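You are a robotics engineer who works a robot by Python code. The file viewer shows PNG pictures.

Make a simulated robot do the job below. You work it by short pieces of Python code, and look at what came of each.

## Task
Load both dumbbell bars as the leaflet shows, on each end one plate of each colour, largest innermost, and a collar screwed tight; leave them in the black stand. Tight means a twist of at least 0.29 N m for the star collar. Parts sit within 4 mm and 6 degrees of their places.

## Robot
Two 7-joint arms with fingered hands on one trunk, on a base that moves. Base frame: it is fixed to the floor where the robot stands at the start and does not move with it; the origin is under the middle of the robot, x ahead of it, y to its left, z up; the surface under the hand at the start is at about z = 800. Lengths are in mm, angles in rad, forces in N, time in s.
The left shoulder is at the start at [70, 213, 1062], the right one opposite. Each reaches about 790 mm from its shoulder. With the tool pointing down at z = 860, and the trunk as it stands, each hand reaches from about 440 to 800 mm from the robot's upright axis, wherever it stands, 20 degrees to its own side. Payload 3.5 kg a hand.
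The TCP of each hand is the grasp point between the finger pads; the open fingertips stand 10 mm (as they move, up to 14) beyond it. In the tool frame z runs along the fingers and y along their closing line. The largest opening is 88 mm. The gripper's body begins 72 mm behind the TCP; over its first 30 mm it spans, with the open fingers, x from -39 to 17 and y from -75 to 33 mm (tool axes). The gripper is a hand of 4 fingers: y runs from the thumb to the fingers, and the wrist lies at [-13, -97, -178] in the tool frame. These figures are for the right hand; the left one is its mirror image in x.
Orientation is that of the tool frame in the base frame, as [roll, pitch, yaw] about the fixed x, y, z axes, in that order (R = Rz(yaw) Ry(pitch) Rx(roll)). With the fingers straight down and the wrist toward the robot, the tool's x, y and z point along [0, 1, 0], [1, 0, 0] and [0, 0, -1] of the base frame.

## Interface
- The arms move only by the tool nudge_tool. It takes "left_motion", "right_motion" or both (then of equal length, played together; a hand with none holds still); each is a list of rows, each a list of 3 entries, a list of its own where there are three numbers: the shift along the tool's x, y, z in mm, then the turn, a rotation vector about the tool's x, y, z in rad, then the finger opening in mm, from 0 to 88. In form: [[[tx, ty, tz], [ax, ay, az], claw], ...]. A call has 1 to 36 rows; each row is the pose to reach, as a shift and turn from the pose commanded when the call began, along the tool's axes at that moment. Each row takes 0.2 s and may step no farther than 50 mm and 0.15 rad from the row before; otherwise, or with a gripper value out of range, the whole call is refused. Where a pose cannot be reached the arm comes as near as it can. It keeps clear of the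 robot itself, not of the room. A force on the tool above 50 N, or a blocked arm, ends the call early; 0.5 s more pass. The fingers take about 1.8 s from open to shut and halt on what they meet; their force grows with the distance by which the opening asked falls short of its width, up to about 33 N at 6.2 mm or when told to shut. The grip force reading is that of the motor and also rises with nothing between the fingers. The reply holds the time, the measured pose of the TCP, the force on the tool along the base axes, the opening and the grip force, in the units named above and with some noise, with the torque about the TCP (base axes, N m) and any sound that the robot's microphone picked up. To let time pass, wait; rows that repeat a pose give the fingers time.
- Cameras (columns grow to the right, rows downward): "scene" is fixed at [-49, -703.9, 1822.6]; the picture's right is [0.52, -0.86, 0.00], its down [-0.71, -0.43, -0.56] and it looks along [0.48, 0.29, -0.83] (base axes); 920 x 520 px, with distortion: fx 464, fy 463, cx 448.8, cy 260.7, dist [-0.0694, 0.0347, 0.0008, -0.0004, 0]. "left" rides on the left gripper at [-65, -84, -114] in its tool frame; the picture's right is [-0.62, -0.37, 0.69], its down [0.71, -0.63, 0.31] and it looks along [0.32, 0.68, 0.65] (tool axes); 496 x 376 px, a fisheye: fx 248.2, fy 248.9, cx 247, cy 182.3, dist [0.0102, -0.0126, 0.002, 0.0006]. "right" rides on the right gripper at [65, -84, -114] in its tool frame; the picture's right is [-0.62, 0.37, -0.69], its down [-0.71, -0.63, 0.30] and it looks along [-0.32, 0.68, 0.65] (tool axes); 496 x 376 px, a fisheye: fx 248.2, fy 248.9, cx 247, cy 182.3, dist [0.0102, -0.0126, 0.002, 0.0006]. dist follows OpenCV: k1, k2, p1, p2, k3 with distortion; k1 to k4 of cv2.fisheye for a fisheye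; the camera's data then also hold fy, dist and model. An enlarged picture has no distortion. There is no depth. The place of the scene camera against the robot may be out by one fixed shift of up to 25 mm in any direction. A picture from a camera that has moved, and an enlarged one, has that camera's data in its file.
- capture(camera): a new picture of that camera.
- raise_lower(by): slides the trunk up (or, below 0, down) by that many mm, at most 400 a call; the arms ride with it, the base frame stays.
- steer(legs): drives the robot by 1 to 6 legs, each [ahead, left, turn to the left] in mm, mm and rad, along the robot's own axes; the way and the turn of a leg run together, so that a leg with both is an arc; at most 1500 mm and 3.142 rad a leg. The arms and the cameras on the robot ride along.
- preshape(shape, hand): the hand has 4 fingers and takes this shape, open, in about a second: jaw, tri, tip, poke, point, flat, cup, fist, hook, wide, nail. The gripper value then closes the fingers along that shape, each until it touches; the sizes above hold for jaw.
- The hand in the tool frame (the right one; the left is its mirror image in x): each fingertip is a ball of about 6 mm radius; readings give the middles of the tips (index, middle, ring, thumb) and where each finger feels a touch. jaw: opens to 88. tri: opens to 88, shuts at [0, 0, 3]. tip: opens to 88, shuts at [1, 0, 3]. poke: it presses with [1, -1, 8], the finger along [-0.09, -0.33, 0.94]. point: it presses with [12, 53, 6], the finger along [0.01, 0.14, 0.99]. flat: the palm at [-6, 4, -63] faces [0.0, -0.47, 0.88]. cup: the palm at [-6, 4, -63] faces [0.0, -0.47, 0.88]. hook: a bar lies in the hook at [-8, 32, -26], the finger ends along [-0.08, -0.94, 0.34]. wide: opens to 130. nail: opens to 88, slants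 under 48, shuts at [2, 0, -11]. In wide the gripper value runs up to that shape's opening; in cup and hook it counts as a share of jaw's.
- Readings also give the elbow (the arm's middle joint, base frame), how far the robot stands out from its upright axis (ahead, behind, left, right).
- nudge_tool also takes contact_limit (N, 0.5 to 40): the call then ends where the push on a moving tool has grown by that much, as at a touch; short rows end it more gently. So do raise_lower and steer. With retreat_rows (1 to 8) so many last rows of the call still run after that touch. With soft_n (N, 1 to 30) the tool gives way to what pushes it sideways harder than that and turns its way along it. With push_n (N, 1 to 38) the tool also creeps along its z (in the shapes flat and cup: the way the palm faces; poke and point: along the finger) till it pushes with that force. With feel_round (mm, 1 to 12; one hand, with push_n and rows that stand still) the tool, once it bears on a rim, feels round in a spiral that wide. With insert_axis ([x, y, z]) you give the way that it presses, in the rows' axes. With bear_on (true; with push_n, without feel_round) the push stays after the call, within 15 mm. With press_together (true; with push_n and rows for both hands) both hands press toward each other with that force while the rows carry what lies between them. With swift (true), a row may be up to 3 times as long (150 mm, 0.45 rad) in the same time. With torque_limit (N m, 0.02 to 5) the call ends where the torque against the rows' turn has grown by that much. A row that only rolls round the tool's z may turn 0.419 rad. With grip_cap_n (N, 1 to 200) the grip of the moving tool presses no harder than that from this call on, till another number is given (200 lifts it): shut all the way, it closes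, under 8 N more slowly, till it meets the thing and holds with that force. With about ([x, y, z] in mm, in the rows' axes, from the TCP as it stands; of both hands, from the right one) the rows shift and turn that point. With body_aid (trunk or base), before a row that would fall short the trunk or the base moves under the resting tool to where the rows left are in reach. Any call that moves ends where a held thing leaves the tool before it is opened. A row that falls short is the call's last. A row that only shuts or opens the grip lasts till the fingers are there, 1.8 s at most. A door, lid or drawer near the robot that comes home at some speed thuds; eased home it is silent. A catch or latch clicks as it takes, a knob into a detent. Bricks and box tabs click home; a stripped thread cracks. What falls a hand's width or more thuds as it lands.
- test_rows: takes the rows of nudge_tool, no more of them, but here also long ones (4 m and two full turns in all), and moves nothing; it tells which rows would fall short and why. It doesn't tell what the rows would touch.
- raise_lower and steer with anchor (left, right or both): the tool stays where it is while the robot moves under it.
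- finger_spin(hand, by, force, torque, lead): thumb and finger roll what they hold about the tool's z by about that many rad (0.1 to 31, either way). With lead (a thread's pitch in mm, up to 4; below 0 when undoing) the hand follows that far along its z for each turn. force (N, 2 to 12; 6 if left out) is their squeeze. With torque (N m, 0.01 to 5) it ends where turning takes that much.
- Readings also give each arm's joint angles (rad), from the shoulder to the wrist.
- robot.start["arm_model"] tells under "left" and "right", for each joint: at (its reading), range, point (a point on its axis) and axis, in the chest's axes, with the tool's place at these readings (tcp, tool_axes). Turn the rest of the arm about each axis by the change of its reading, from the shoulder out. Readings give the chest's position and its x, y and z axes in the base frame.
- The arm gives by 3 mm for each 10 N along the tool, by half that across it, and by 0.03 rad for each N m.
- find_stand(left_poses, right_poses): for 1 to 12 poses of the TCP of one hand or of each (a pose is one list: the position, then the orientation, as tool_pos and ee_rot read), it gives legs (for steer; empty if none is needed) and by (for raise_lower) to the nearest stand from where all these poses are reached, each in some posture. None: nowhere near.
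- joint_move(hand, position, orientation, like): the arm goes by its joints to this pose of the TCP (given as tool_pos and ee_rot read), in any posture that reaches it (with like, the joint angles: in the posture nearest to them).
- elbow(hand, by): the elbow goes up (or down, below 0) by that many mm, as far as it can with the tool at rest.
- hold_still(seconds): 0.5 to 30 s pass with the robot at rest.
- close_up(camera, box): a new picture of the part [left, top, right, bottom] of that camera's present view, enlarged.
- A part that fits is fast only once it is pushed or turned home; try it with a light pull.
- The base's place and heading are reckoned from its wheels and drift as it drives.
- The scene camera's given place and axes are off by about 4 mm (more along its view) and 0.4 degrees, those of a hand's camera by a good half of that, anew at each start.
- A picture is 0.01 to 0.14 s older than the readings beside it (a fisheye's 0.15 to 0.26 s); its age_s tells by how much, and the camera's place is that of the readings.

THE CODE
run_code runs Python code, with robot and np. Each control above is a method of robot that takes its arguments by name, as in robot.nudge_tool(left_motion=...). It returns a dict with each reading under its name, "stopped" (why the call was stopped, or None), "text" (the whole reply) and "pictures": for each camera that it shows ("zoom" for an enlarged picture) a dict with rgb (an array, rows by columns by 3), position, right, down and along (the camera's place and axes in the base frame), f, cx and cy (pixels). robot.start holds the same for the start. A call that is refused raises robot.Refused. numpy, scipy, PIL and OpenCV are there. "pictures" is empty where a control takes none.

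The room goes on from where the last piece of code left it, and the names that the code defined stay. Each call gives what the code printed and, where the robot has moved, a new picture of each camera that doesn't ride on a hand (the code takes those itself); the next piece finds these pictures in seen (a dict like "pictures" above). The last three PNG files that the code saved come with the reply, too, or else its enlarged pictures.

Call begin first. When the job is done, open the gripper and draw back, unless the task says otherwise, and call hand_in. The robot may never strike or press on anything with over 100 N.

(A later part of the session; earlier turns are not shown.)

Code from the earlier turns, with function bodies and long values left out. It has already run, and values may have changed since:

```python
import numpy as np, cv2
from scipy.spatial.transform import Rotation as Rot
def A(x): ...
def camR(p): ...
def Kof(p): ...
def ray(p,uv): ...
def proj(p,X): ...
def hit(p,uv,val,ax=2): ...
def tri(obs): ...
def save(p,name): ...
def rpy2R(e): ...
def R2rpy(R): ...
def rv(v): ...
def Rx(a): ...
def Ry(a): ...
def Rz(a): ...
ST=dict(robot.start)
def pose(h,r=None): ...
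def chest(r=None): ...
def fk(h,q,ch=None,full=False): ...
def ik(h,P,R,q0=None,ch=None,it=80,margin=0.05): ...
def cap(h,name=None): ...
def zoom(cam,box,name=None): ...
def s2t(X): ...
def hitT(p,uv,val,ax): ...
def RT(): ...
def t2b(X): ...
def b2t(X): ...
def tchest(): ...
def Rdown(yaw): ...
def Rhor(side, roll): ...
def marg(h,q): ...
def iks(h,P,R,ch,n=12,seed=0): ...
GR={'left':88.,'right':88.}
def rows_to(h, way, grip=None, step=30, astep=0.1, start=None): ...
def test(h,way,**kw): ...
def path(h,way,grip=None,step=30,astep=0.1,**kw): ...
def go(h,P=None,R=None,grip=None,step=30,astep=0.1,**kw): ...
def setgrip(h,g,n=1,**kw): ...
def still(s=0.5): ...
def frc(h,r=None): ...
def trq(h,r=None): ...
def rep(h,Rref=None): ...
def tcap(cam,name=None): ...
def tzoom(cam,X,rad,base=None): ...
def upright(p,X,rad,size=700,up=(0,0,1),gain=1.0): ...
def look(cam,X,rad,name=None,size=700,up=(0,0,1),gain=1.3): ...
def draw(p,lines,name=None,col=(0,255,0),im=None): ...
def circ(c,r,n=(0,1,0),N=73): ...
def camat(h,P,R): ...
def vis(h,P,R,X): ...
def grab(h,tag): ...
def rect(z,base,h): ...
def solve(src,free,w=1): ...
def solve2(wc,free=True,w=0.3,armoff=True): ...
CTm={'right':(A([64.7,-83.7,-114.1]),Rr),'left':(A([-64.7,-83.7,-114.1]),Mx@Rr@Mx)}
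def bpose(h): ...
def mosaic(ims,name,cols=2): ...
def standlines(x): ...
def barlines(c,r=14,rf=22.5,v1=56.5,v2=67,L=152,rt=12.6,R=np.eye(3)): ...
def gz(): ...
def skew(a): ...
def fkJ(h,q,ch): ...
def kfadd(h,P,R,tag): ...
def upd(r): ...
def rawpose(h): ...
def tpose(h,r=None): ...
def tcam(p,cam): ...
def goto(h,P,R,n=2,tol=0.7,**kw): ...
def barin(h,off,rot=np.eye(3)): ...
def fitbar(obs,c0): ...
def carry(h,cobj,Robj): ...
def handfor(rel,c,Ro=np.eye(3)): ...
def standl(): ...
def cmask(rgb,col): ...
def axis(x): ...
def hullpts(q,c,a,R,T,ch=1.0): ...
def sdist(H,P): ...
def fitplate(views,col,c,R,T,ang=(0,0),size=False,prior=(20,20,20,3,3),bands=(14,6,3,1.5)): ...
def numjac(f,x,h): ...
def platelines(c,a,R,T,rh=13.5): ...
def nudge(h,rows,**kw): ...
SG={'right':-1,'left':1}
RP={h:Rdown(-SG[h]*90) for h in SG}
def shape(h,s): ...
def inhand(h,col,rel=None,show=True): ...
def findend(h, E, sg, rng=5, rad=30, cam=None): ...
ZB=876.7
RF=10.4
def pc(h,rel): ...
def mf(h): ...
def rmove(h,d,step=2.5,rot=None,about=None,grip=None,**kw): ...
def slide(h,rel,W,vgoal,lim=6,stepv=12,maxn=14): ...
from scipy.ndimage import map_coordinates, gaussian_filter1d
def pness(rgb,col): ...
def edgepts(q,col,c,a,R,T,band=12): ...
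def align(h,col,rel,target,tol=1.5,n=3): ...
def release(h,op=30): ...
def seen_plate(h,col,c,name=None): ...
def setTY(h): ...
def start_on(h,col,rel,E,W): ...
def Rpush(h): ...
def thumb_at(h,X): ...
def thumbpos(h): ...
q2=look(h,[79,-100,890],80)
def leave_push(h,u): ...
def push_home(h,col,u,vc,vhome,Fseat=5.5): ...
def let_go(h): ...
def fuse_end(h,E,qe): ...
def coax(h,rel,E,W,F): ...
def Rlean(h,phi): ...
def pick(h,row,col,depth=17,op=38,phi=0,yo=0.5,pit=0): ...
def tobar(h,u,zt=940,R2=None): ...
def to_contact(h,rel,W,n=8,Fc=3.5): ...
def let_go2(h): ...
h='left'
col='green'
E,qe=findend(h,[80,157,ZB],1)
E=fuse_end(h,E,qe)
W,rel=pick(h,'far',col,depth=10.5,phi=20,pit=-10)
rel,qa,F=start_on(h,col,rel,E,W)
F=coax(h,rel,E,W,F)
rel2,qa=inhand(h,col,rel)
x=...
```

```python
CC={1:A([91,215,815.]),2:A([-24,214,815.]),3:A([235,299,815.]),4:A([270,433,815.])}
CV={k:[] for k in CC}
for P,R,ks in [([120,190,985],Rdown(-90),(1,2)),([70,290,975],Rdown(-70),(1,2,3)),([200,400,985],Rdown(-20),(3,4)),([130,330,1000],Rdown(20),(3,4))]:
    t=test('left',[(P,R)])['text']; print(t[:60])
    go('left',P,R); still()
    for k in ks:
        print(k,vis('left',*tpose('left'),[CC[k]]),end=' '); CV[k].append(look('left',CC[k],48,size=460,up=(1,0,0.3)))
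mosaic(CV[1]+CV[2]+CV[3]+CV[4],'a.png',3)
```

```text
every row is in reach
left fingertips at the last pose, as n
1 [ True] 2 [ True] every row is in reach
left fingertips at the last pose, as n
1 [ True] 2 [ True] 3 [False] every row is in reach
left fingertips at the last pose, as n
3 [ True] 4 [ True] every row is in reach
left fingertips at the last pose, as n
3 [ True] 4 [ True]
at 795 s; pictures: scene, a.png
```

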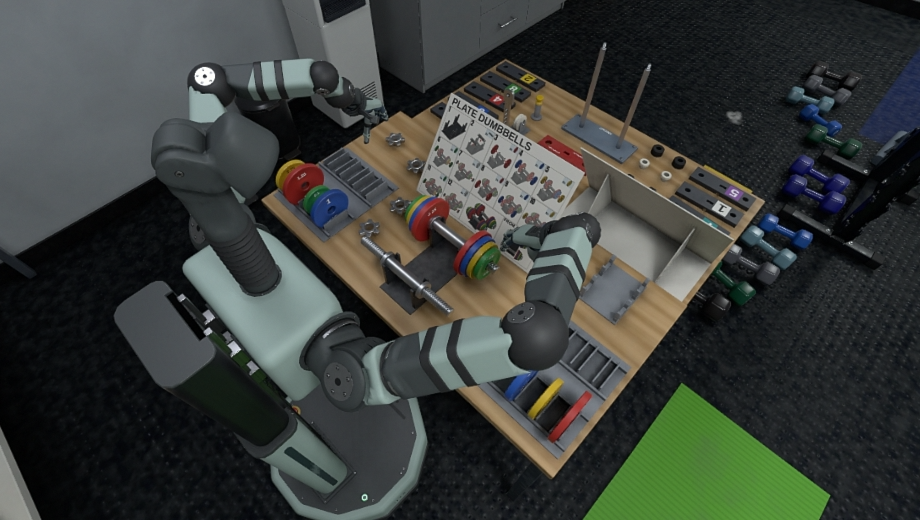

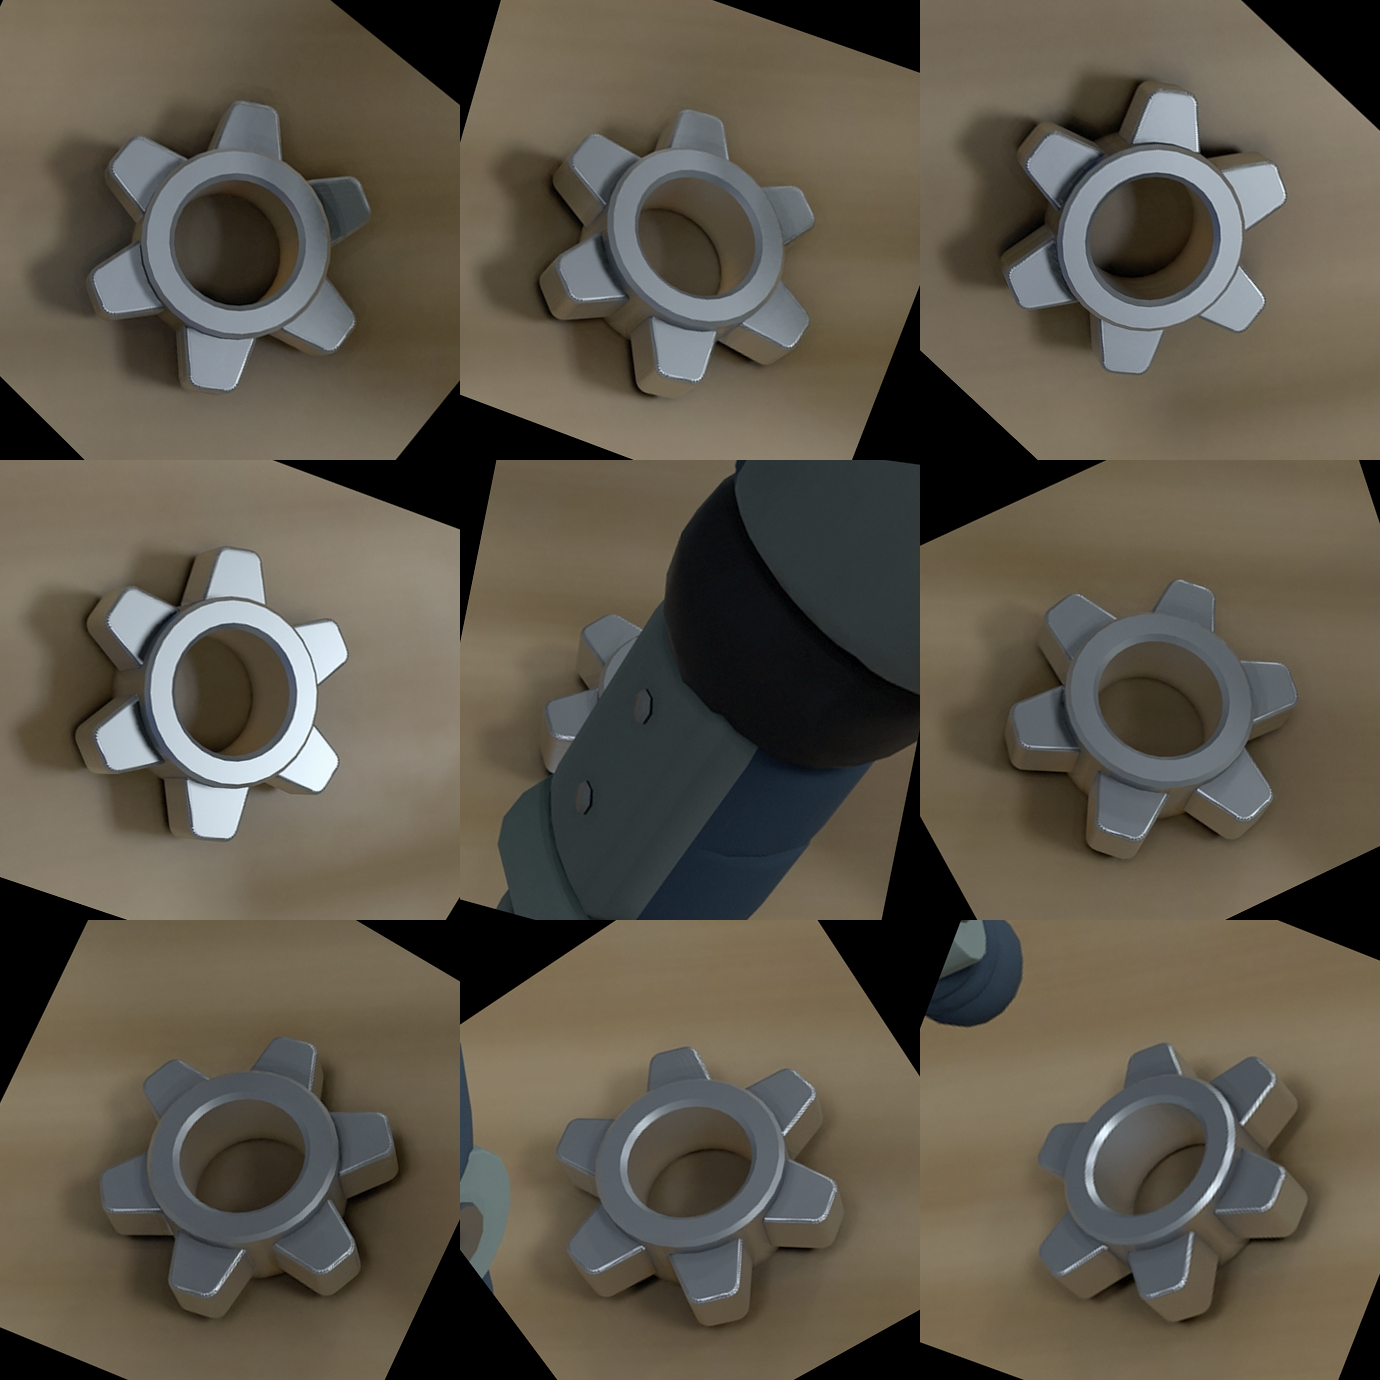

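```python
lib11=r'''
CD=dict(H=18.,rh=19.5,rb=12.9,rt=30.7,wt=4.2,wr=7.3,hl=6.0)
def collar_edges(D=None,side=1):
    D=D or CD; L=[]; z=side*D['H']/2
    L.append(circ([0,0,z],D['rb']+1.2,(0,0,1),49)); L.append(circ([0,0,z-side*1.2],D['rb'],(0,0,1),49)); L.append(circ([0,0,z],D['rh']-1.0,(0,0,1),61)); L.append(circ([0,0,z-side*1.0],D['rh'],(0,0,1),61))
    for k in range(6):
        r0=20.0; pts=A([[r0,-D['wr']],[D['rt']-1,-D['wt']-0.3],[D['rt'],-D['wt']+1],[D['rt'],D['wt']-1],[D['rt']-1,D['wt']+0.3],[r0,D['wr']]])
        t=np.r_[np.linspace(0,1,7)[:-1],np.linspace(1,4,7)[:-1],np.linspace(4,5,7)]
        P=np.c_[np.interp(t,range(6),pts[:,0]),np.interp(t,range(6),pts[:,1]),np.full(len(t),side*D['hl'])]
        L.append(P@Rz(60*k).T)
    return L
def collarlines(c,R,D=None,side=1): return [l@R.T+c for l in collar_edges(D,side)]
def gradmap(q,sig=1.0):
    k='g%.1f'%sig
    if k not in q:
        g=cv2.GaussianBlur(q['rgb'].astype(np.float32),(0,0),sig); g=np.dstack([g.mean(2),(g[...,0]-g[...,2])*1.5,(g[...,1]-g[...,0]/2-g[...,2]/2)*2])
        q[k]=(cv2.Sobel(g,cv2.CV_32F,1,0)/8,cv2.Sobel(g,cv2.CV_32F,0,1)/8)
    return q[k]
def edgescore(q,Ls,sig):
    gx,gy=gradmap(q,sig); U=[];N=[]; al=proj(q,np.vstack(Ls)); i=0
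    for l in Ls:
        uv=al[i:i+len(l)]; i+=len(l); t=np.gradient(uv,axis=0); n=np.c_[t[:,1],-t[:,0]]; U.append(uv); N.append(n/np.maximum(np.linalg.norm(n,axis=1),1e-9)[:,None])
    U=np.vstack(U); N=np.vstack(N); co=[U[:,1],U[:,0]]
    v=np.sqrt(sum((map_coordinates(gx[...,j],co,order=1)*N[:,0]+map_coordinates(gy[...,j],co,order=1)*N[:,1])**2 for j in range(3)))
    return np.mean(np.sqrt(v*sig+0.05))
from scipy.optimize import minimize
def maxfit(f,x0,steps,sigs=(3,1.5)):
    x=A(x0).copy(); steps=A(steps)
    for k,sig in enumerate(sigs):
        st=steps*sig/sigs[0]
        r=minimize(lambda y:-f(x+y*st,sig),np.zeros(len(x)),method='Nelder-Mead',options=dict(initial_simplex=np.vstack([np.zeros(len(x)),np.eye(len(x))]),xatol=0.03,fatol=1e-4,maxfev=150*len(x)))
        x=x+r.x*st
    return x,-r.fun
'''
open('lib11.py','w').write(lib11); exec(lib11)
t0,e=tri([(CV[1][0],[237,241]),(CV[1][1],[236,236])]); print(t0,e)
print(tri([(CV[2][0],[232,232]),(CV[2][1],[233,230])]),tri([(CV[3][1],[242,238]),(CV[3][2],[242,234])]),tri([(CV[4][0],[230,238]),(CV[4][1],[228,234])]))
CV[3]=CV[3][1:]
CP_={}
for k in CC:
    vs=CV[k]; c0=np.mean([hit(q,uv,819) for q,uv in zip(vs,{1:[[237,241],[236,236]],2:[[232,232],[233,230]],3:[[242,238],[242,234]],4:[[230,238],[228,234]]}[k])],0)
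    f=lambda x,sig: sum(edgescore(q,collarlines(A([x[0],x[1],x[2]]),Rz(x[3])),sig) for q in vs)
    a=max(range(0,60,3),key=lambda a:f([c0[0],c0[1],810,a],3))
    x,s=maxfit(f,[c0[0],c0[1],810,a],[1,1,1.5,2]); CP_[k]=x; print(k,x,s)
mosaic([draw(q,collarlines(CP_[k][:3],Rz(CP_[k][3]))+[circ(CP_[k][:3]-[0,0,8],12.9,(0,0,1))]) for k in CC for q in CV[k]],'a.png',3)
```

```text
[ 88.72 214.31 816.72] [0.43 0.43]
(array([-24.1 , 213.91, 816.3 ]), array([0.04, 0.04])) (array([233.65, 296.44, 814.88]), array([0.33, 0.33])) (array([268.  , 432.65, 815.92]), array([0.41, 0.41]))
1 [ 88.33 214.71 809.69  47.9 ] 7.005890335959576
2 [-24.74 214.73 810.01  45.91] 8.616725359398178
3 [232.88 296.77 807.54  41.05] 5.708248777355795
4 [266.98 432.51 808.1   11.85] 6.212428938049752
at 795 s; pictures: a.png
```

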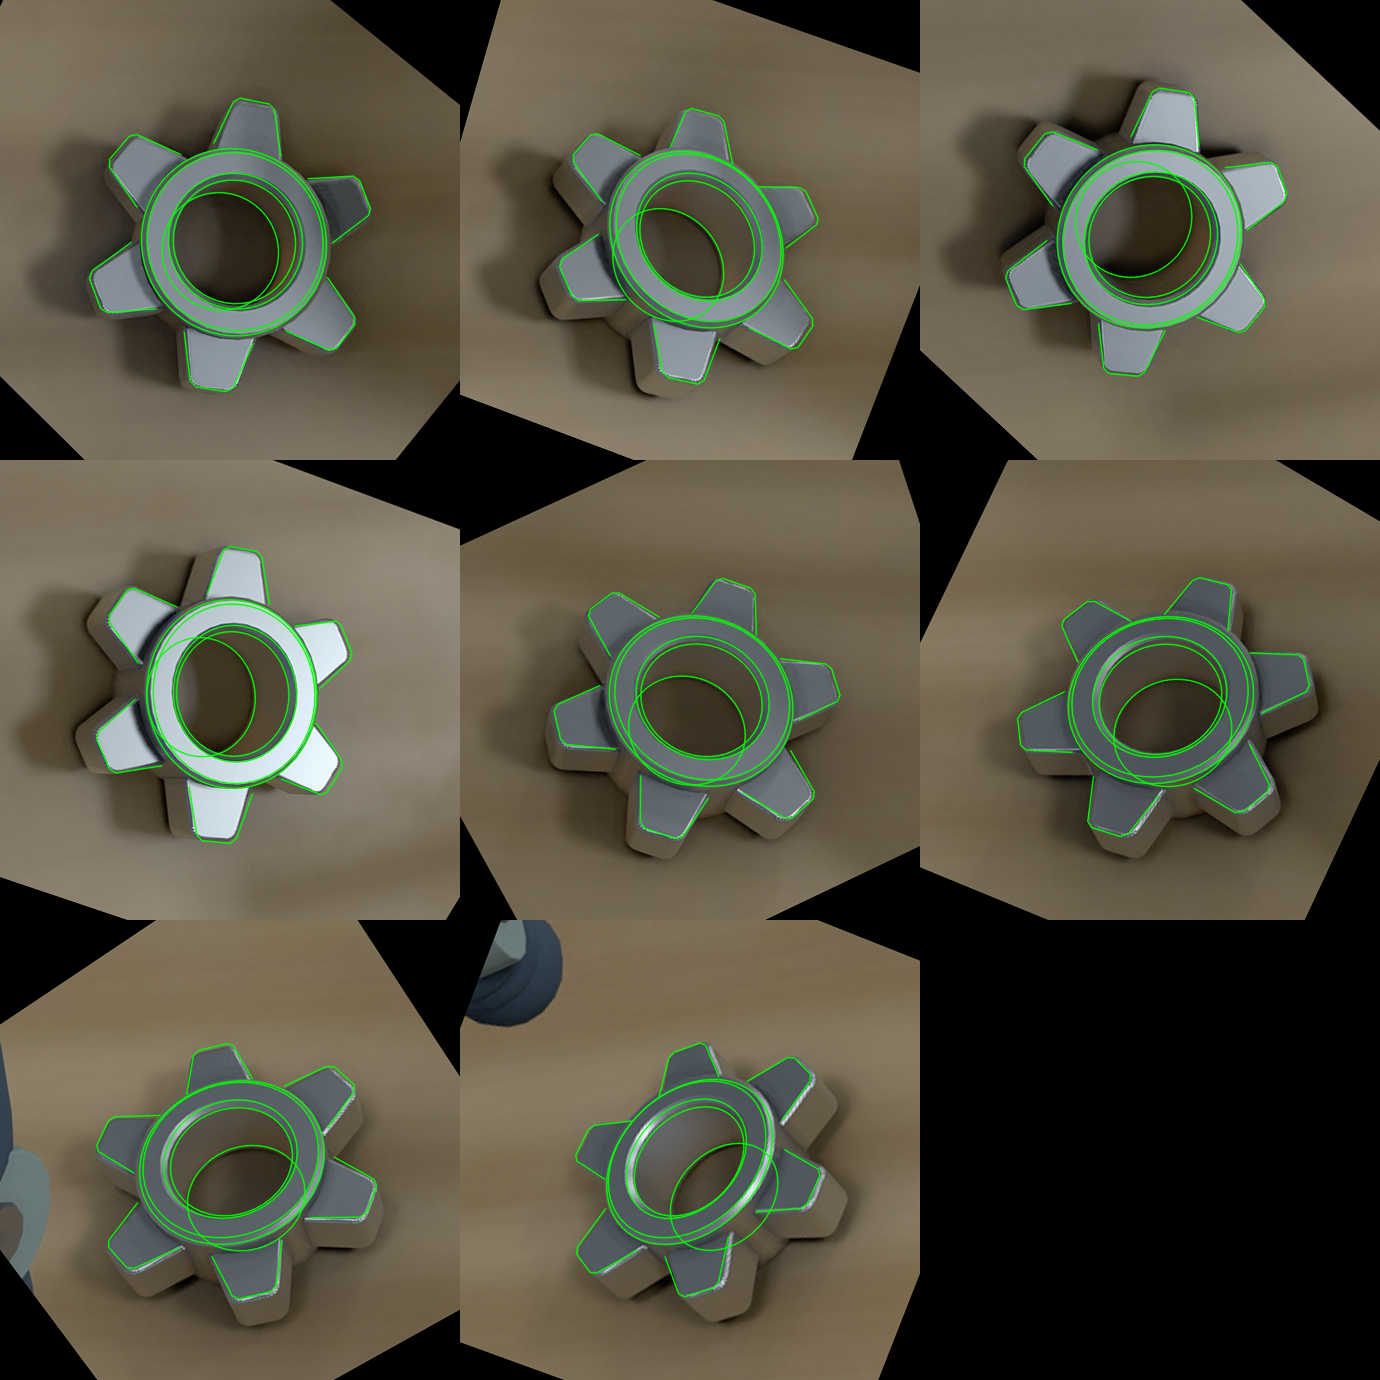

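```python
for zc_ in (1110,1190,1260):
    ch=(A([-412,4,zc_]),np.eye(3))
    for h,k,ys in [('right',2,(15.9,75.9)),('right',1,(17.9,77.9)),('left',1,(-42.1,)),('left',3,(11,-49)),('left',4,(41.9,-18.1))]:
        for y in ys:
            s=iks(h,[CP_[k][0],CP_[k][1],813],Rdown(y),ch,10)
            print(zc_,h,k,y,(s[0],round(marg(h,s[0]),2),fk(h,s[0],ch,True)[2][3].round()) if s else None)
for zc_ in (1110,1190):
    ch=(A([-412,4,zc_]),np.eye(3))
    for u in (80,-80):
        o=[]
        for ro in (-75,-60,-40,0,30,45,60):
            s=iks('right',[u,-145,877],Rhor('right',ro),ch,8); o.append('%d:%s'%(ro,'%.2f'%marg('right',s[0]) if s else 'X'))
        print(zc_,u,o)
```

```text
1110 right 2 15.9 (array([ 0.69, -0.29,  1.8 ,  1.52, -0.4 ,  1.66, -2.41]), np.float64(0.11), array([-163.,  -97.,  903.]))
1110 right 2 75.9 (array([ 1.34, -0.1 ,  1.61,  1.44,  0.93,  0.31, -1.54]), np.float64(0.3), array([ -61., -148., 1046.]))
1110 right 1 17.9 (array([ 0.93, -0.35,  2.17,  1.06,  0.66,  1.3 , -1.73]), np.float64(0.05), array([-119.,  -84.,  963.]))
1110 right 1 77.9 (array([ 1.52, -0.27,  1.34,  0.83,  0.73, -0.23, -1.69]), np.float64(0.13), array([ -69., -100., 1089.]))
1110 left 1 -42.1 (array([ 1.58,  1.04,  1.3 ,  1.85,  0.68,  0.09, -1.56]), np.float64(0.67), array([-171.,  459., 1105.]))
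1110 left 3 11 (array([ 1.56,  0.69,  1.33,  1.22,  0.84,  0.34, -0.91]), np.float64(0.62), array([ -99.,  385., 1102.]))
1110 left 3 -49 (array([ 1.73,  0.53,  0.5 ,  0.86, -0.06, -0.72, -1.31]), np.float64(0.82), array([ -83.,  357., 1126.]))
1110 left 4 41.9 (array([ 1.73,  0.17, -0.31,  0.78,  0.07, -0.4 ,  0.55]), np.float64(0.57), array([ -54.,  277., 1130.]))
1110 left 4 -18.1 None
1190 right 2 15.9 (array([ 0.7 , -0.24,  1.82,  1.37,  0.41,  1.44, -1.62]), np.float64(0.16), array([-158., -111.,  981.]))
1190 right 2 75.9 (array([ 1.11, -0.11,  1.61,  1.29,  0.81,  0.4 , -1.82]), np.float64(0.29), array([ -84., -147., 1062.]))
1190 right 1 17.9 (array([ 0.77, -0.35,  2.05,  0.94,  0.14,  1.15, -2.14]), np.float64(0.05), array([-147.,  -82., 1008.]))
1190 right 1 77.9 None
1190 left 1 -42.1 (array([ 1.13,  0.99,  1.63,  1.7 ,  0.64,  0.17, -1.79]), np.float64(0.81), array([-176.,  450., 1113.]))
1190 left 3 11 (array([ 1.49,  0.59,  1.07,  1.09,  0.59,  0.27, -0.83]), np.float64(0.88), array([ -87.,  362., 1157.]))
1190 left 3 -49 (array([ 1.34,  0.41,  1.13,  0.35,  0.51, -0.78, -1.97]), np.float64(0.32), array([ -74.,  312., 1114.]))
1190 left 4 41.9 (array([ 1.39,  0.23, -0.13,  0.37,  0.19, -0.47,  0.44]), np.float64(0.33), array([ -67.,  290., 1112.]))
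1190 left 4 -18.1 None
1260 right 2 15.9 (array([ 0.65, -0.24,  1.65,  1.18,  0.06,  1.25, -1.82]), np.float64(0.16), array([-173., -109., 1039.]))
1260 right 2 75.9 (array([ 0.98, -0.15,  1.54,  1.09,  0.64,  0.34, -2.01]), np.float64(0.25), array([-106., -136., 1100.]))
1260 right 1 17.9 None
1260 right 1 77.9 None
1260 left 1 -42.1 (array([ 1.28,  0.86,  1.12,  1.54,  0.26,  0.09, -1.73]), np.float64(0.98), array([-144.,  425., 1188.]))
1260 left 3 11 (array([ 1.37,  0.45,  0.88,  0.87,  0.39,  0.17, -0.74]), np.float64(0.83), array([ -78.,  325., 1186.]))
1260 left 3 -49 None
1260 left 4 41.9 None
1260 left 4 -18.1 None
1110 80 ['-75:0.73', '-60:0.71', '-40:0.72', '0:0.90', '30:0.79', '45:0.57', '60:0.34']
1110 -80 ['-75:0.27', '-60:0.20', '-40:0.17', '0:0.29', '30:0.46', '45:0.56', '60:0.05']
1190 80 ['-75:0.55', '-60:0.92', '-40:0.90', '0:1.07', '30:0.09', '45:0.33', '60:0.05']
1190 -80 ['-75:0.50', '-60:0.47', '-40:0.40', '0:0.47', '30:0.31', '45:0.13', '60:0.05']
at 795 s; pictures: none, as the robot has not moved
```

```python
def fitcollar_table(h,k):
    x0=CP_[k]; q=look(h,x0[:3],48,size=460,up=(1,0,0.3))
    f=lambda x,sig: edgescore(q,collarlines(A([x[0],x[1],809.5]),Rz(x[2])),sig)
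    x,s=maxfit(f,[x0[0],x0[1],x0[3]],[1.5,1.5,2]); print(' collar',k,x,round(s,2))
    q['ov']=draw(q,collarlines(A([x[0],x[1],809.5]),Rz(x[2]))); return np.r_[x[0],x[1],809.5,x[2]],q
h='left'; k=1; yaw=CP_[k][3]+30-120; R=Rdown(yaw); print(yaw)
go(h,[100,260,990],R); shape(h,'tip'); setgrip(h,62)
goto(h,[CP_[k][0],CP_[k][1]+12,900],R); still()
x,q0=fitcollar_table(h,k); R=Rdown(x[3]+30-120)
P=A([x[0],x[1]-1.0,813.5])
r=goto(h,P+[0,0,30],R,step=10,contact_limit=4,n=1); assert not r['stopped']
r=go(h,P+[0,0,2],R,step=4,contact_limit=4); still(); rep(h,R); print(ST[h+'_fingertips'])
x,q1=fitcollar_table(h,k); print('in tool',tpose(h)[1].T@(x[:3]-tpose(h)[0]))
mosaic([q0['ov'],q1['ov'],look(h,x[:3]+[0,0,15],70,size=460)],'a.png',3)
```

```text
-42.09726288428277
 collar 1 [ 87.82 215.33  47.43] 2.84
left p=[ 88.81 214.39 815.2 ] rerr(deg)=[ 0.26 -0.22 -0.13] F [-0.56  0.18 -0.6 ] T [-0.01  0.02  0.01] gap 61.6 gf 0.0 q [ 1.92  0.93  0.81  1.87  0.42  0.03 -1.44] elb [-158.  446. 1159.] chz 1110.6
[[0.0, 36.7, 3.7], [7.4, -3.4, -38.7], [21.1, -6.2, -45.9], [-0.3, -37.9, 2.0]]
 collar 1 [ 89.22 215.6   46.99] 2.44
in tool [ 1.2  -0.51  5.67]
at 809 s; pictures: scene, a.png
```

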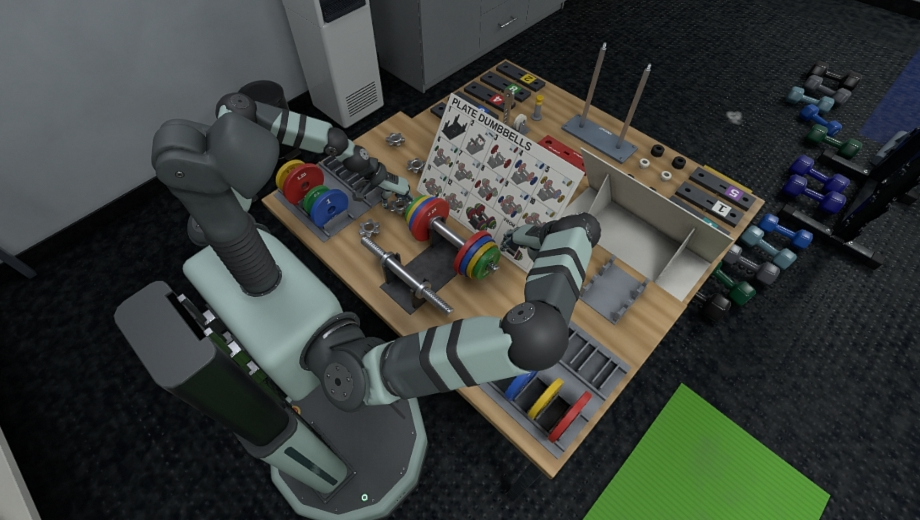

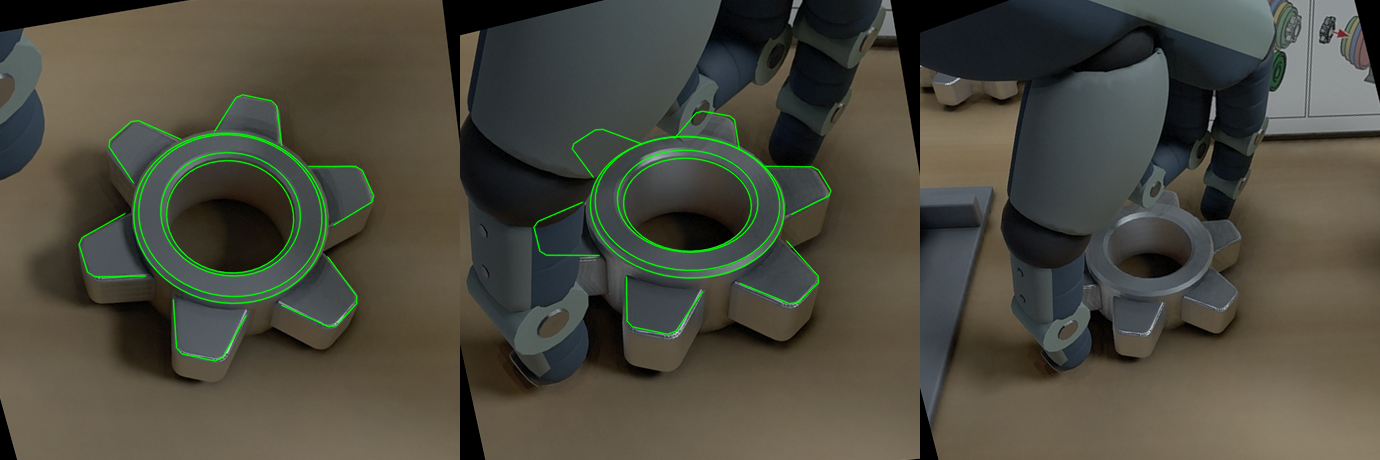

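```python
def collar_inhand(h,rel,size=560):
    p,R=tpose(h); q=look(h,p+R@rel[0],50,size=size,up=-R[:,2]); p,R=q['src']['tool']
    def ps(x): return p+R@(rel[0]+x[:3]), R@rv(np.radians(x[3:]))@rel[1]
    def f(x,sig): return edgescore(q,collarlines(*ps(x)),sig)-0.002*((x[:3]**2).sum()/4+(x[3:]**2).sum()/25)
    best=None
    for x0 in (np.zeros(6),A([0,0,0,5,0,0]),A([0,0,0,-5,0,0]),A([0,0,0,0,5,0]),A([0,0,0,0,-5,0])):
        x,s=maxfit(f,x0,[1.2,1.2,1.5,3,3,2],sigs=(3.5,2,1.2))
        if best is None or s>best[1]: best=(x,s)
    x,s=best; c,Rc=ps(x); rel=(R.T@(c-p),R.T@Rc)
    print(' collar in tool',rel[0],'axis',-rel[1][:,2],'lug angle %.1f'%(np.degrees(np.arctan2(rel[1][1,0],rel[1][0,0]))%60),'score %.2f'%s)
    q['ov']=draw(q,collarlines(c,Rc)); return rel,q
r=rmove(h,[0.3,0.5,-2.2],step=1.1,contact_limit=3); print(tpose(h)[0],mf(h))
setgrip(h,0,grip_cap_n=18); print(mf(h),ST[h+'_finger_gap'],ST[h+'_grasp_force'],ST[h+'_touch'],ST[h+'_fingertips'])
relc=carry(h,x[:3],Rz(x[3]))
rmove(h,[0,0,24],step=6); print(mf(h),ST[h+'_finger_gap'],ST[h+'_touch'])
relc,q=collar_inhand(h,relc); mosaic([q['ov'],q],'a.png')
```

```text
[ 89.22 215.   811.78] [ 0.17 -0.07 -0.01]
[ 0.14  0.34 -0.14] 35.6 8.3 [[-0.3, 20.3, 2.8], None, None, [-0.5, -20.7, 2.4]] [[0.2, 23.0, 3.0], [7.0, -3.4, -46.9], [21.4, -5.6, -51.0], [0.2, -24.2, 2.9]]
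[-0.1  -0.37 -1.94] 31.8 [[-0.5, 19.0, 2.1], None, None, [-0.8, -20.0, 2.4]]
 collar in tool [-2.   -2.5  -0.17] axis [-0.02  0.    1.  ] lug angle 2.0 score 2.62
at 814 s; pictures: scene, a.png
```

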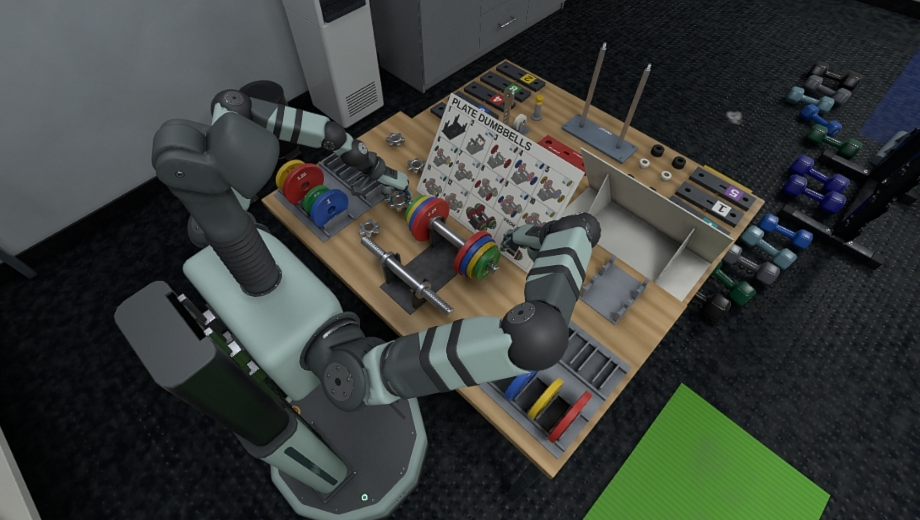

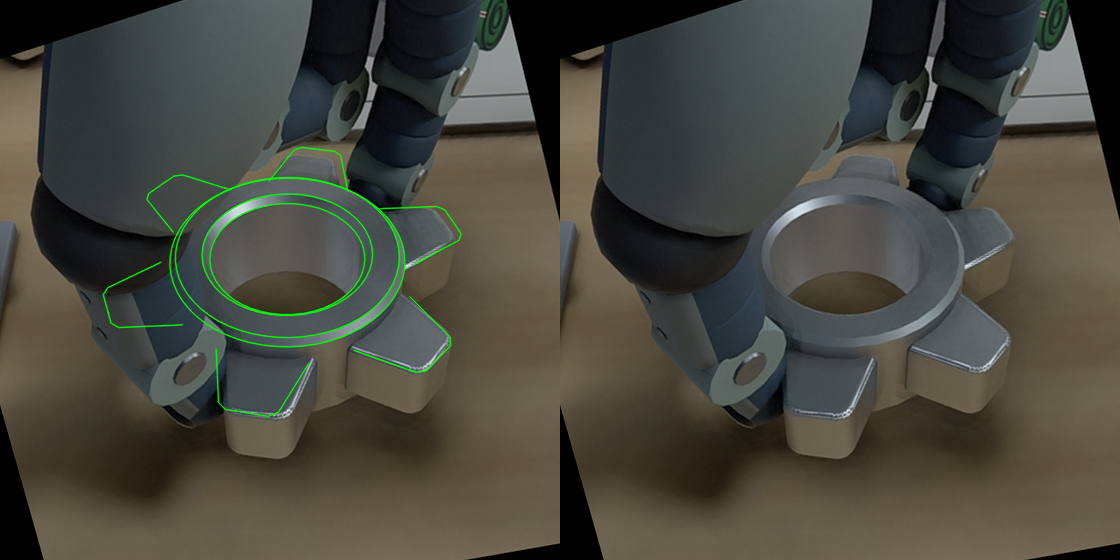

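```python
keys=['rh','rb','rt','wt','wr','hl']
p_,R_=q['src']['tool']
def vis_edges(c,R,D,skip):
    L=collarlines(c,R,D); return [l for i,l in enumerate(L) if i<4 or np.linalg.norm((l.mean(0)-skip))>26]
sk=p_+R_@[10,-32,0]
def ps(x): return p_+R_@[x[0],x[1],2.4], R_@rv(np.radians(x[2:5]))@relc[1]
def f(x,sig):
    D=dict(CD,**dict(zip(keys,x[5:]))); return edgescore(q,vis_edges(*ps(x),D,sk),sig)
x,s=maxfit(f,[-0.8,-0.8,0,0,0,19.9,13.15,30.5,4,7.2,6],[0.6,0.6,1.5,1.5,1,.3,.3,.5,.4,.4,.5],sigs=(2.5,1.8,1.2)); print(x,s)
D=dict(CD,**dict(zip(keys,x[5:])))
mosaic([draw(q,collarlines(*ps(x),D)),draw(q0,collarlines(A([87.82,215.33,809.5]),Rz(47.43),D),im=q0['rgb'].copy())[:460,:460].repeat(1,0) if False else cv2.resize(draw(q0,collarlines(A([87.82,215.33,809.5]),Rz(47.43),D)),(560,560))],'a.png')
```

```text
[-0.41 -0.59 -0.06 -0.06 -2.32 19.98 13.14 30.79  4.75  7.53  4.48] 2.9550567519375583
at 814 s; pictures: a.png
```

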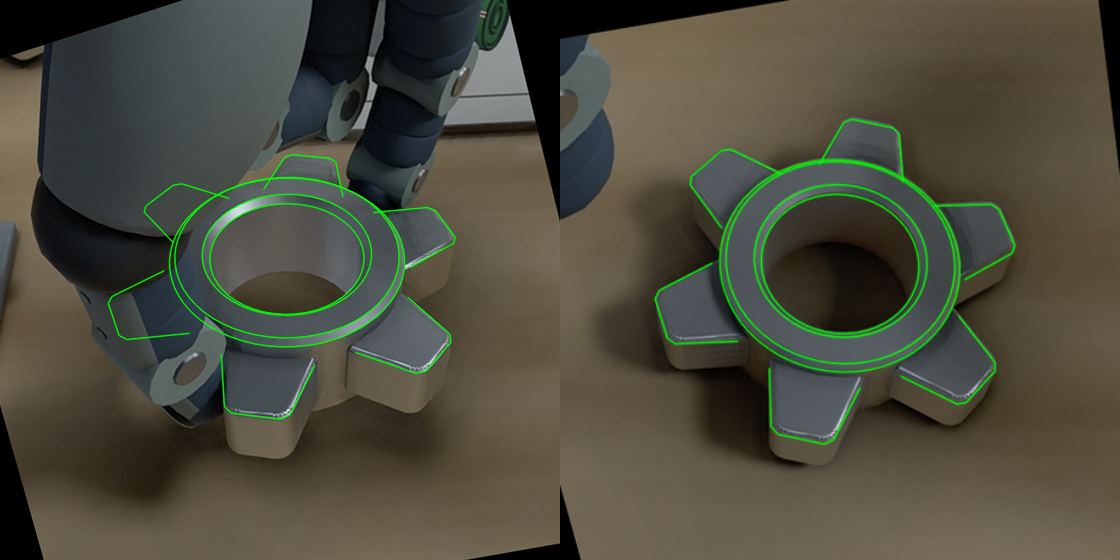

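```python
CD.update(D)
def collar_inhand(h,rel,size=560,zfix=None):
    p,R=tpose(h); q=look(h,p+R@rel[0],50,size=size,up=-R[:,2]); p,R=q['src']['tool']; sk=p+R@[SG[h]*10,-32,0]
    def ps(x): return p+R@(rel[0]+x[:3]), R@rv(np.radians(x[3:]))@rel[1]
    idx=[i for i,l in enumerate(collarlines(*ps(np.zeros(6)))) if i<4 or np.linalg.norm(l.mean(0)-sk)>26]
    def f(x,sig):
        L=collarlines(*ps(x)); return edgescore(q,[L[i] for i in idx],sig)-0.002*((x[:2]**2).sum()/4+x[2]**2*3+(x[3:]**2).sum()/25)
    best=None
    for x0 in (np.zeros(6),A([0,0,0,5,0,0]),A([0,0,0,-5,0,0]),A([0,0,0,0,5,0]),A([0,0,0,0,-5,0])):
        x,s=maxfit(f,x0,[1.2,1.2,1.0,3,3,2],sigs=(3.5,2,1.2))
        if best is None or s>best[1]: best=(x,s)
    x,s=best; c,Rc=ps(x); rel=(R.T@(c-p),R.T@Rc)
    print(' collar in tool',rel[0],'tilt deg',np.degrees(-rel[1][:2,2]),'lug angle %.1f'%((np.degrees(np.arctan2(rel[1][1,0],rel[1][0,0]))+30)%60-30),'score %.2f'%s,'| at',c)
    q['ov']=draw(q,collarlines(c,Rc)); return rel,q
relc=(A([x[0],x[1],2.4]),rv(np.radians(x[2:5]))@relc[1])
R0c=Rhor('left',-30)
w=[([89,230,900],tpose(h)[1]),([85,235,945],Rlean('left',30)),([80,230,920],Rhor('left',0)),([80,215,877],R0c)]
t=test(h,w+[([80,160,877],R0c),([80,140,877],Rhor('left',35))])['text']; print(t)
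assert t.startswith('every')
path(h,w,step=20,astep=0.1); goto(h,[80,215,877],R0c); still(); rep(h,R0c)
relc,q=collar_inhand(h,relc); q2=look(h,[80,157,ZB],60,size=560)
mosaic([q['ov'],draw(q2,[circ([79.3,157,ZB],RF)])],'a.png')
```

```text
every row is in reach
left fingertips at the last pose, as now bent (base frame): [[601.0, -126.0, 911.0], [611.0, -72.0, 932.0], [606.0, -60.0, 925.0], [573.0, -111.0, 945.0]]
Traceback (most recent call last):
  File "code85", line 21, in <module>
    path(h,w,step=20,astep=0.1); goto(h,[80,215,877],R0c); still(); rep(h,R0c)
    ~~~~^^^^^^^^^^^^^^^^^^^^^^^
AssertionError: 52
at 814 s; pictures: scene
```

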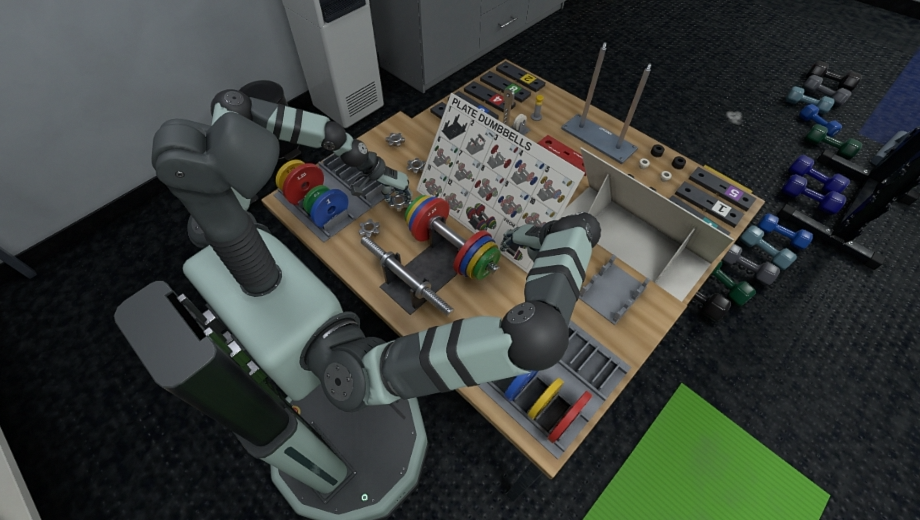

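```python
def test(h,way,**kw):
    p,R=tpose(h); rows=[]
    for P,Rr in way:
        rows+= [[(R.T@(A(P)-p)).tolist(),Rot.from_matrix(R.T@Rr).as_rotvec().tolist(),GR[h]]]
    rr=rows_to(h,way,**kw)
    return robot.test_rows(**{h+'_motion':rr if len(rr)<=36 else [rr[int(round(i))] for i in np.linspace(0,len(rr)-1,36)]})
def path(h,way,grip=None,step=30,astep=0.1,**kw):
    rows=rows_to(h,way,grip,step,astep)
    if len(rows)<=36: return nudge(h,rows,**kw)
    assert len(way)>1
    for w_ in way:
        r=path(h,[w_],grip,step,astep,**kw)
        if r['stopped']: break
    return r
def arm_preview(h,way,n=4):
    q=A(ST[h+'_joint angles']); pa,Ra=tpose(h); ch=tchest()
    for P,R in way:
        w=Rot.from_matrix(Ra.T@R).as_rotvec()
        for i in range(1,n+1):
            p=pa+(A(P)-pa)*i/n; Ri=Ra@rv(w*i/n); q,e,a=ik(h,p,Ri,q,ch,margin=0.1); pts=fk(h,q,ch,True)[2]
            print(p.round(),'wrist',pts[5].round(),'elbow',pts[3].round(),'cam',(p+Ri@CTm[h][0]).round(),'err %.0f'%(e+a*300))
        pa,Ra=A(P),R
w=[([89,230,960],tpose(h)[1]),([80,225,990],Rhor('left',40)),([80,220,930],Rhor('left',-20)),([80,215,877],R0c)]
arm_preview(h,w,3)
t=test(h,w+[([80,160,877],R0c),([80,140,877],Rhor('left',35))])['text']; print(t)
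```

```text
[ 88. 220. 877.] wrist [  25.  294. 1055.] elbow [-175.  452. 1186.] cam [-17. 229. 990.] err 0
[ 89. 225. 918.] wrist [  25.  299. 1096.] elbow [-187.  455. 1203.] cam [ -17.  234. 1032.] err 0
[ 89. 230. 960.] wrist [  26.  304. 1138.] elbow [-197.  455. 1218.] cam [ -17.  239. 1074.] err 0
[ 86. 228. 970.] wrist [  53.  351. 1128.] elbow [-196.  463. 1195.] cam [  28.  255. 1112.] err 0
[ 83. 227. 980.] wrist [  46.  391. 1094.] elbow [-215.  483. 1158.] cam [  65.  295. 1119.] err 0
[ 80. 225. 990.] wrist [   8.  403. 1056.] elbow [-256.  504. 1123.] cam [  76.  339. 1096.] err 0
[ 80. 223. 970.] wrist [  35.  401. 1057.] elbow [-224.  491. 1133.] cam [ 112.  337. 1071.] err 0
[ 80. 222. 950.] wrist [  67.  400. 1047.] elbow [-185.  469. 1142.] cam [ 145.  336. 1034.] err 0
[ 80. 220. 930.] wrist [ 101.  398. 1025.] elbow [-139.  432. 1146.] cam [169. 334. 987.] err 0
[ 80. 218. 912.] wrist [ 107.  396. 1006.] elbow [-129.  422. 1139.] cam [173. 332. 964.] err 0
[ 80. 217. 895.] wrist [112. 395. 987.] elbow [-119.  412. 1130.] cam [175. 331. 940.] err 0
[ 80. 215. 877.] wrist [117. 393. 967.] elbow [-109.  400. 1120.] cam [178. 329. 917.] err 0
every row is in reach
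left fingertips at the last pose, as now bent (base frame): [[578.0, -211.0, 860.0], [570.0, -155.0, 875.0], [559.0, -147.0, 869.0], [553.0, -204.0, 897.0]]
at 814 s; pictures: scene
```

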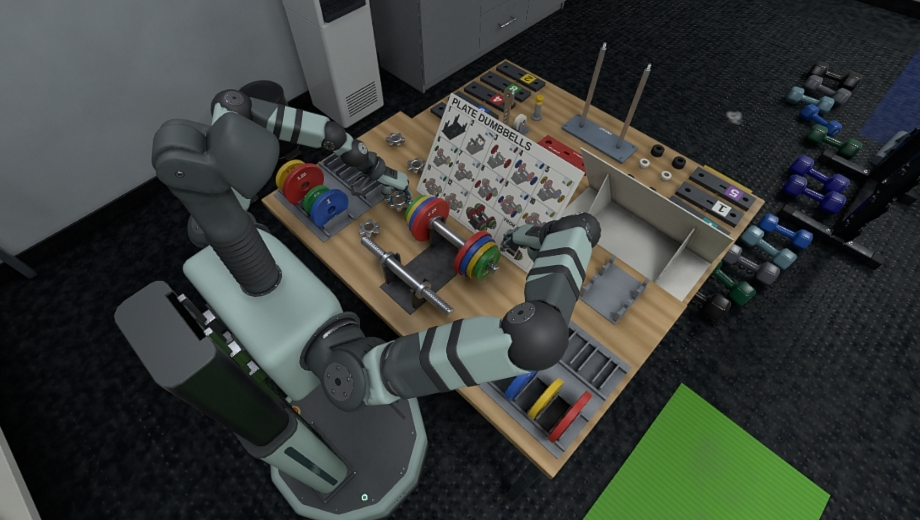

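```python
path(h,w,step=20,astep=0.1); goto(h,[80,215,877],R0c); still(); rep(h,R0c)
relc,q=collar_inhand(h,relc); q2=look(h,[80,157,ZB],60,size=560)
mosaic([q['ov'],draw(q2,[circ([79.3,157,ZB],RF)])],'a.png')
```

```text
left p=[ 80.66 214.56 877.16] rerr(deg)=[ 0.53  0.   -0.08] F [-0.51 -0.02 -1.6 ] T [-0.04 -0.03  0.01] gap 31.2 gf 17.8 q [ 1.69  0.72  0.93  1.08  0.92 -1.34  0.82] elb [-114.  398. 1125.] chz 1112.9
 collar in tool [-0.34 -0.46  2.18] tilt deg [-0.28 -0.21] lug angle 0.4 score 2.76 | at [ 81.19 212.3  877.53]
at 827 s; pictures: scene, a.png
```

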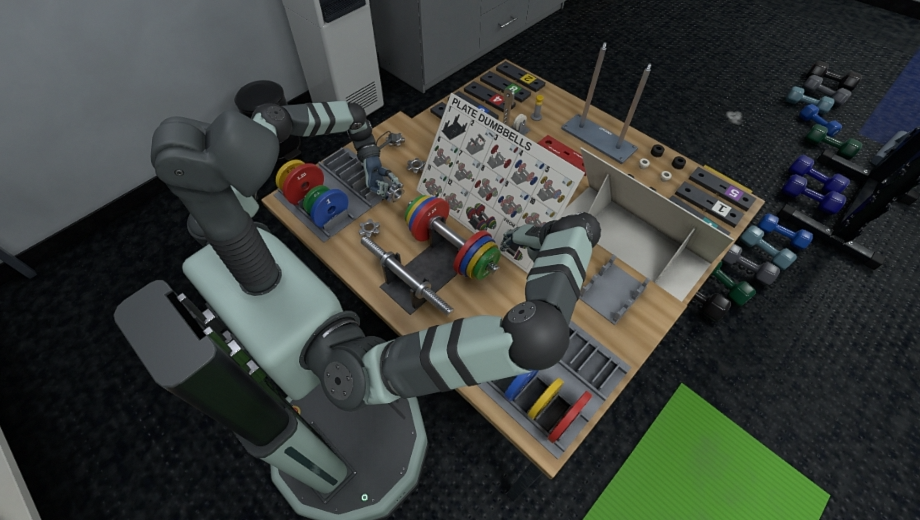

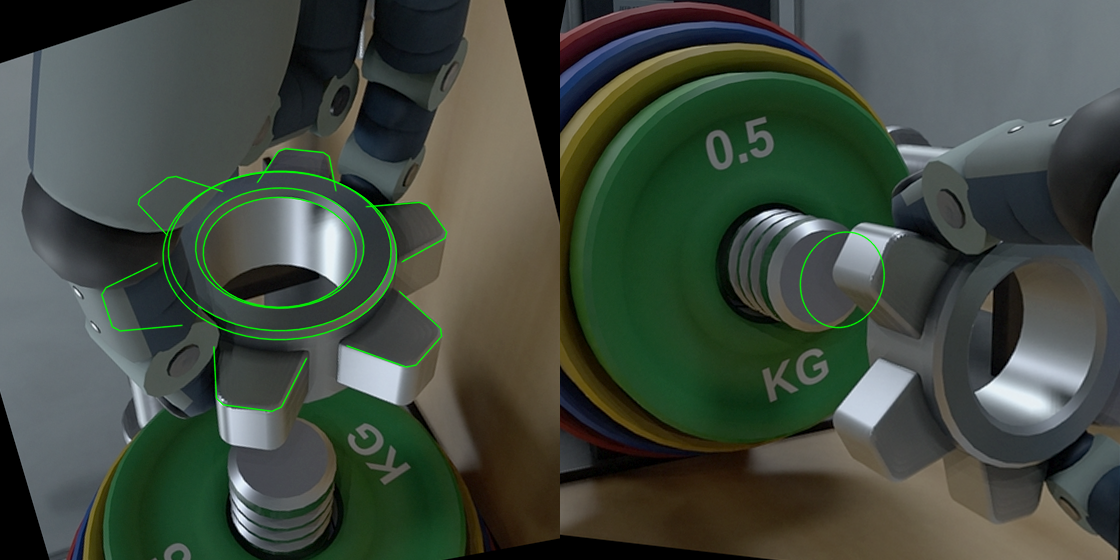

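```python
def endfit(views,E,sg):
    def f(x,sig): return sum(edgescore(q,[circ(x,RF,N=61),circ(x-[0,sg*2.0,0],12.45,N=61)],sig) for q in views)
    best=None
    for d in ([0,0,0],[1.5,0,0],[-1.5,0,0],[0,0,1.5],[0,0,-1.5]):
        x,s=maxfit(f,A(E)+d,[0.8,1.2,0.8],sigs=(5,2.5,1.3))
        if best is None or s>best[1]: best=(x,s)
    x,s=best; print(' end3',x,round(s,2))
    for q in views: q['ov']=draw(q,[circ(x,RF),circ(x-[0,sg*2.0,0],12.45)])
    return x
EV=[]
for ro in (30,-30):
    goto(h,[80,232,877],Rhor(h,ro),n=1); still(); rep(h,Rhor(h,ro)); EV.append(look(h,[80,155,ZB],28,size=460,up=(-1,0,1)))
E3=endfit(EV,[79.5,155,ZB],1)
mosaic([q['ov'] for q in EV],'a.png')
```

```text
left p=[ 79.91 231.74 877.98] rerr(deg)=[-0.15  0.13 -0.3 ] F [ 0.15  0.24 -1.8 ] T [ 0.02 -0.05  0.  ] gap 31.2 gf 18.5 q [ 1.54  1.23  1.18  1.64  0.33 -0.65  0.41] elb [-226.  486. 1096.] chz 1112.7
left p=[ 79.32 231.72 877.77] rerr(deg)=[-0.06 -0.03 -0.18] F [-0.42 -0.41 -2.4 ] T [-0.01  0.01  0.  ] gap 31.2 gf 18.5 q [ 1.71  0.72  0.85  1.05  0.89 -1.41  0.8 ] elb [-112.  400. 1127.] chz 1112.7
 end3 [ 79.85 149.28 875.33] 6.29
at 835 s; pictures: scene, a.png
```

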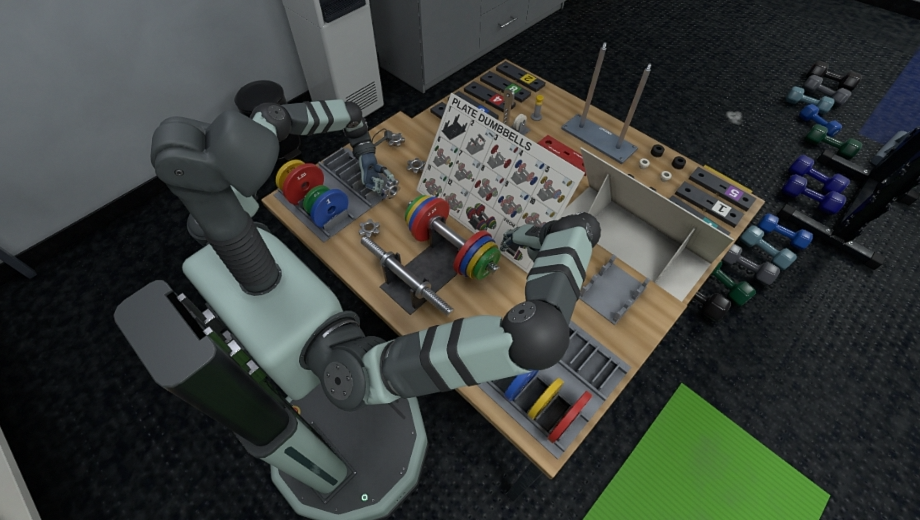

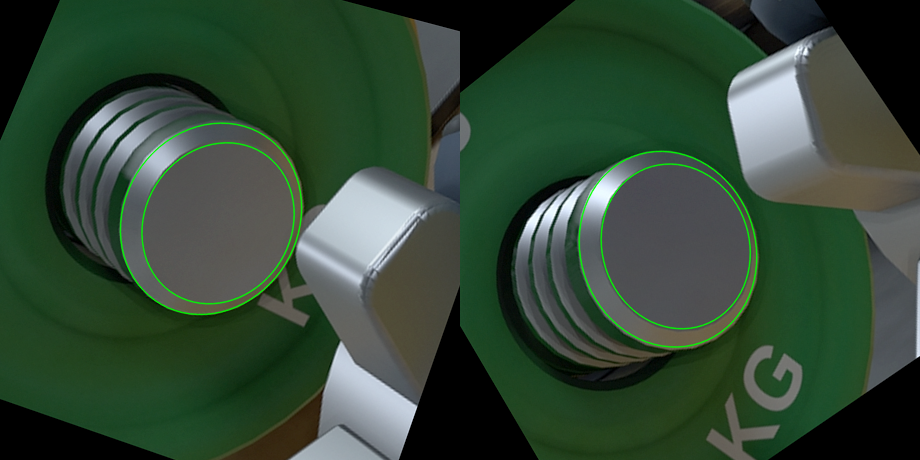

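```python
def colpos(h): 
    p,R=tpose(h); return p+R@relc[0]
def colgo(h,c,roll,**kw):
    R=Rhor(h,roll); return goto(h,A(c)-R@relc[0],R,**kw)
go('right',[60,-60,1030],Rdown(90))
colgo(h,[79.8,169,876.2],-30,tol=0.5,step=15); print(colpos(h),mf(h))
for i in range(6):
    r=rmove(h,[0,-2.5,0],step=1.25,contact_limit=4); F=mf(h); print(colpos(h),F,trq(h))
    if F[1]>2.5: break
rc,q=collar_inhand(h,relc); q2=look('right',[80,155,890],60,size=560); q3=look('scene',[80,155,880],55,size=560)
mosaic([q['ov'],q,q2,q3],'a.png')
```

```text
[ 79.82 168.89 876.59] [-0.41 -0.21 -2.12]
[ 79.93 166.56 876.1 ] [ 0.23 -0.08 -1.73] [-0.02  0.04  0.  ]
[ 79.82 163.84 876.67] [ 0.27 -0.01 -0.48] [ 0.01  0.   -0.01]
[ 80.2  163.16 876.95] [ 0.8   1.63 -0.02] [ 0.03 -0.    0.01]
STOPPED left stopped in row 2 (left hand): the force on the tool changed by as much as was asked; the commanded pose now li
[ 79.93 162.55 877.53] [0.72 2.52 0.06] [ 0.04 -0.06 -0.01]
 collar in tool [-1.94 -0.58  1.97] tilt deg [-0.1   0.29] lug angle 0.1 score 2.71 | at [ 81.25 162.69 876.82]
at 844 s; pictures: scene, a.png
```

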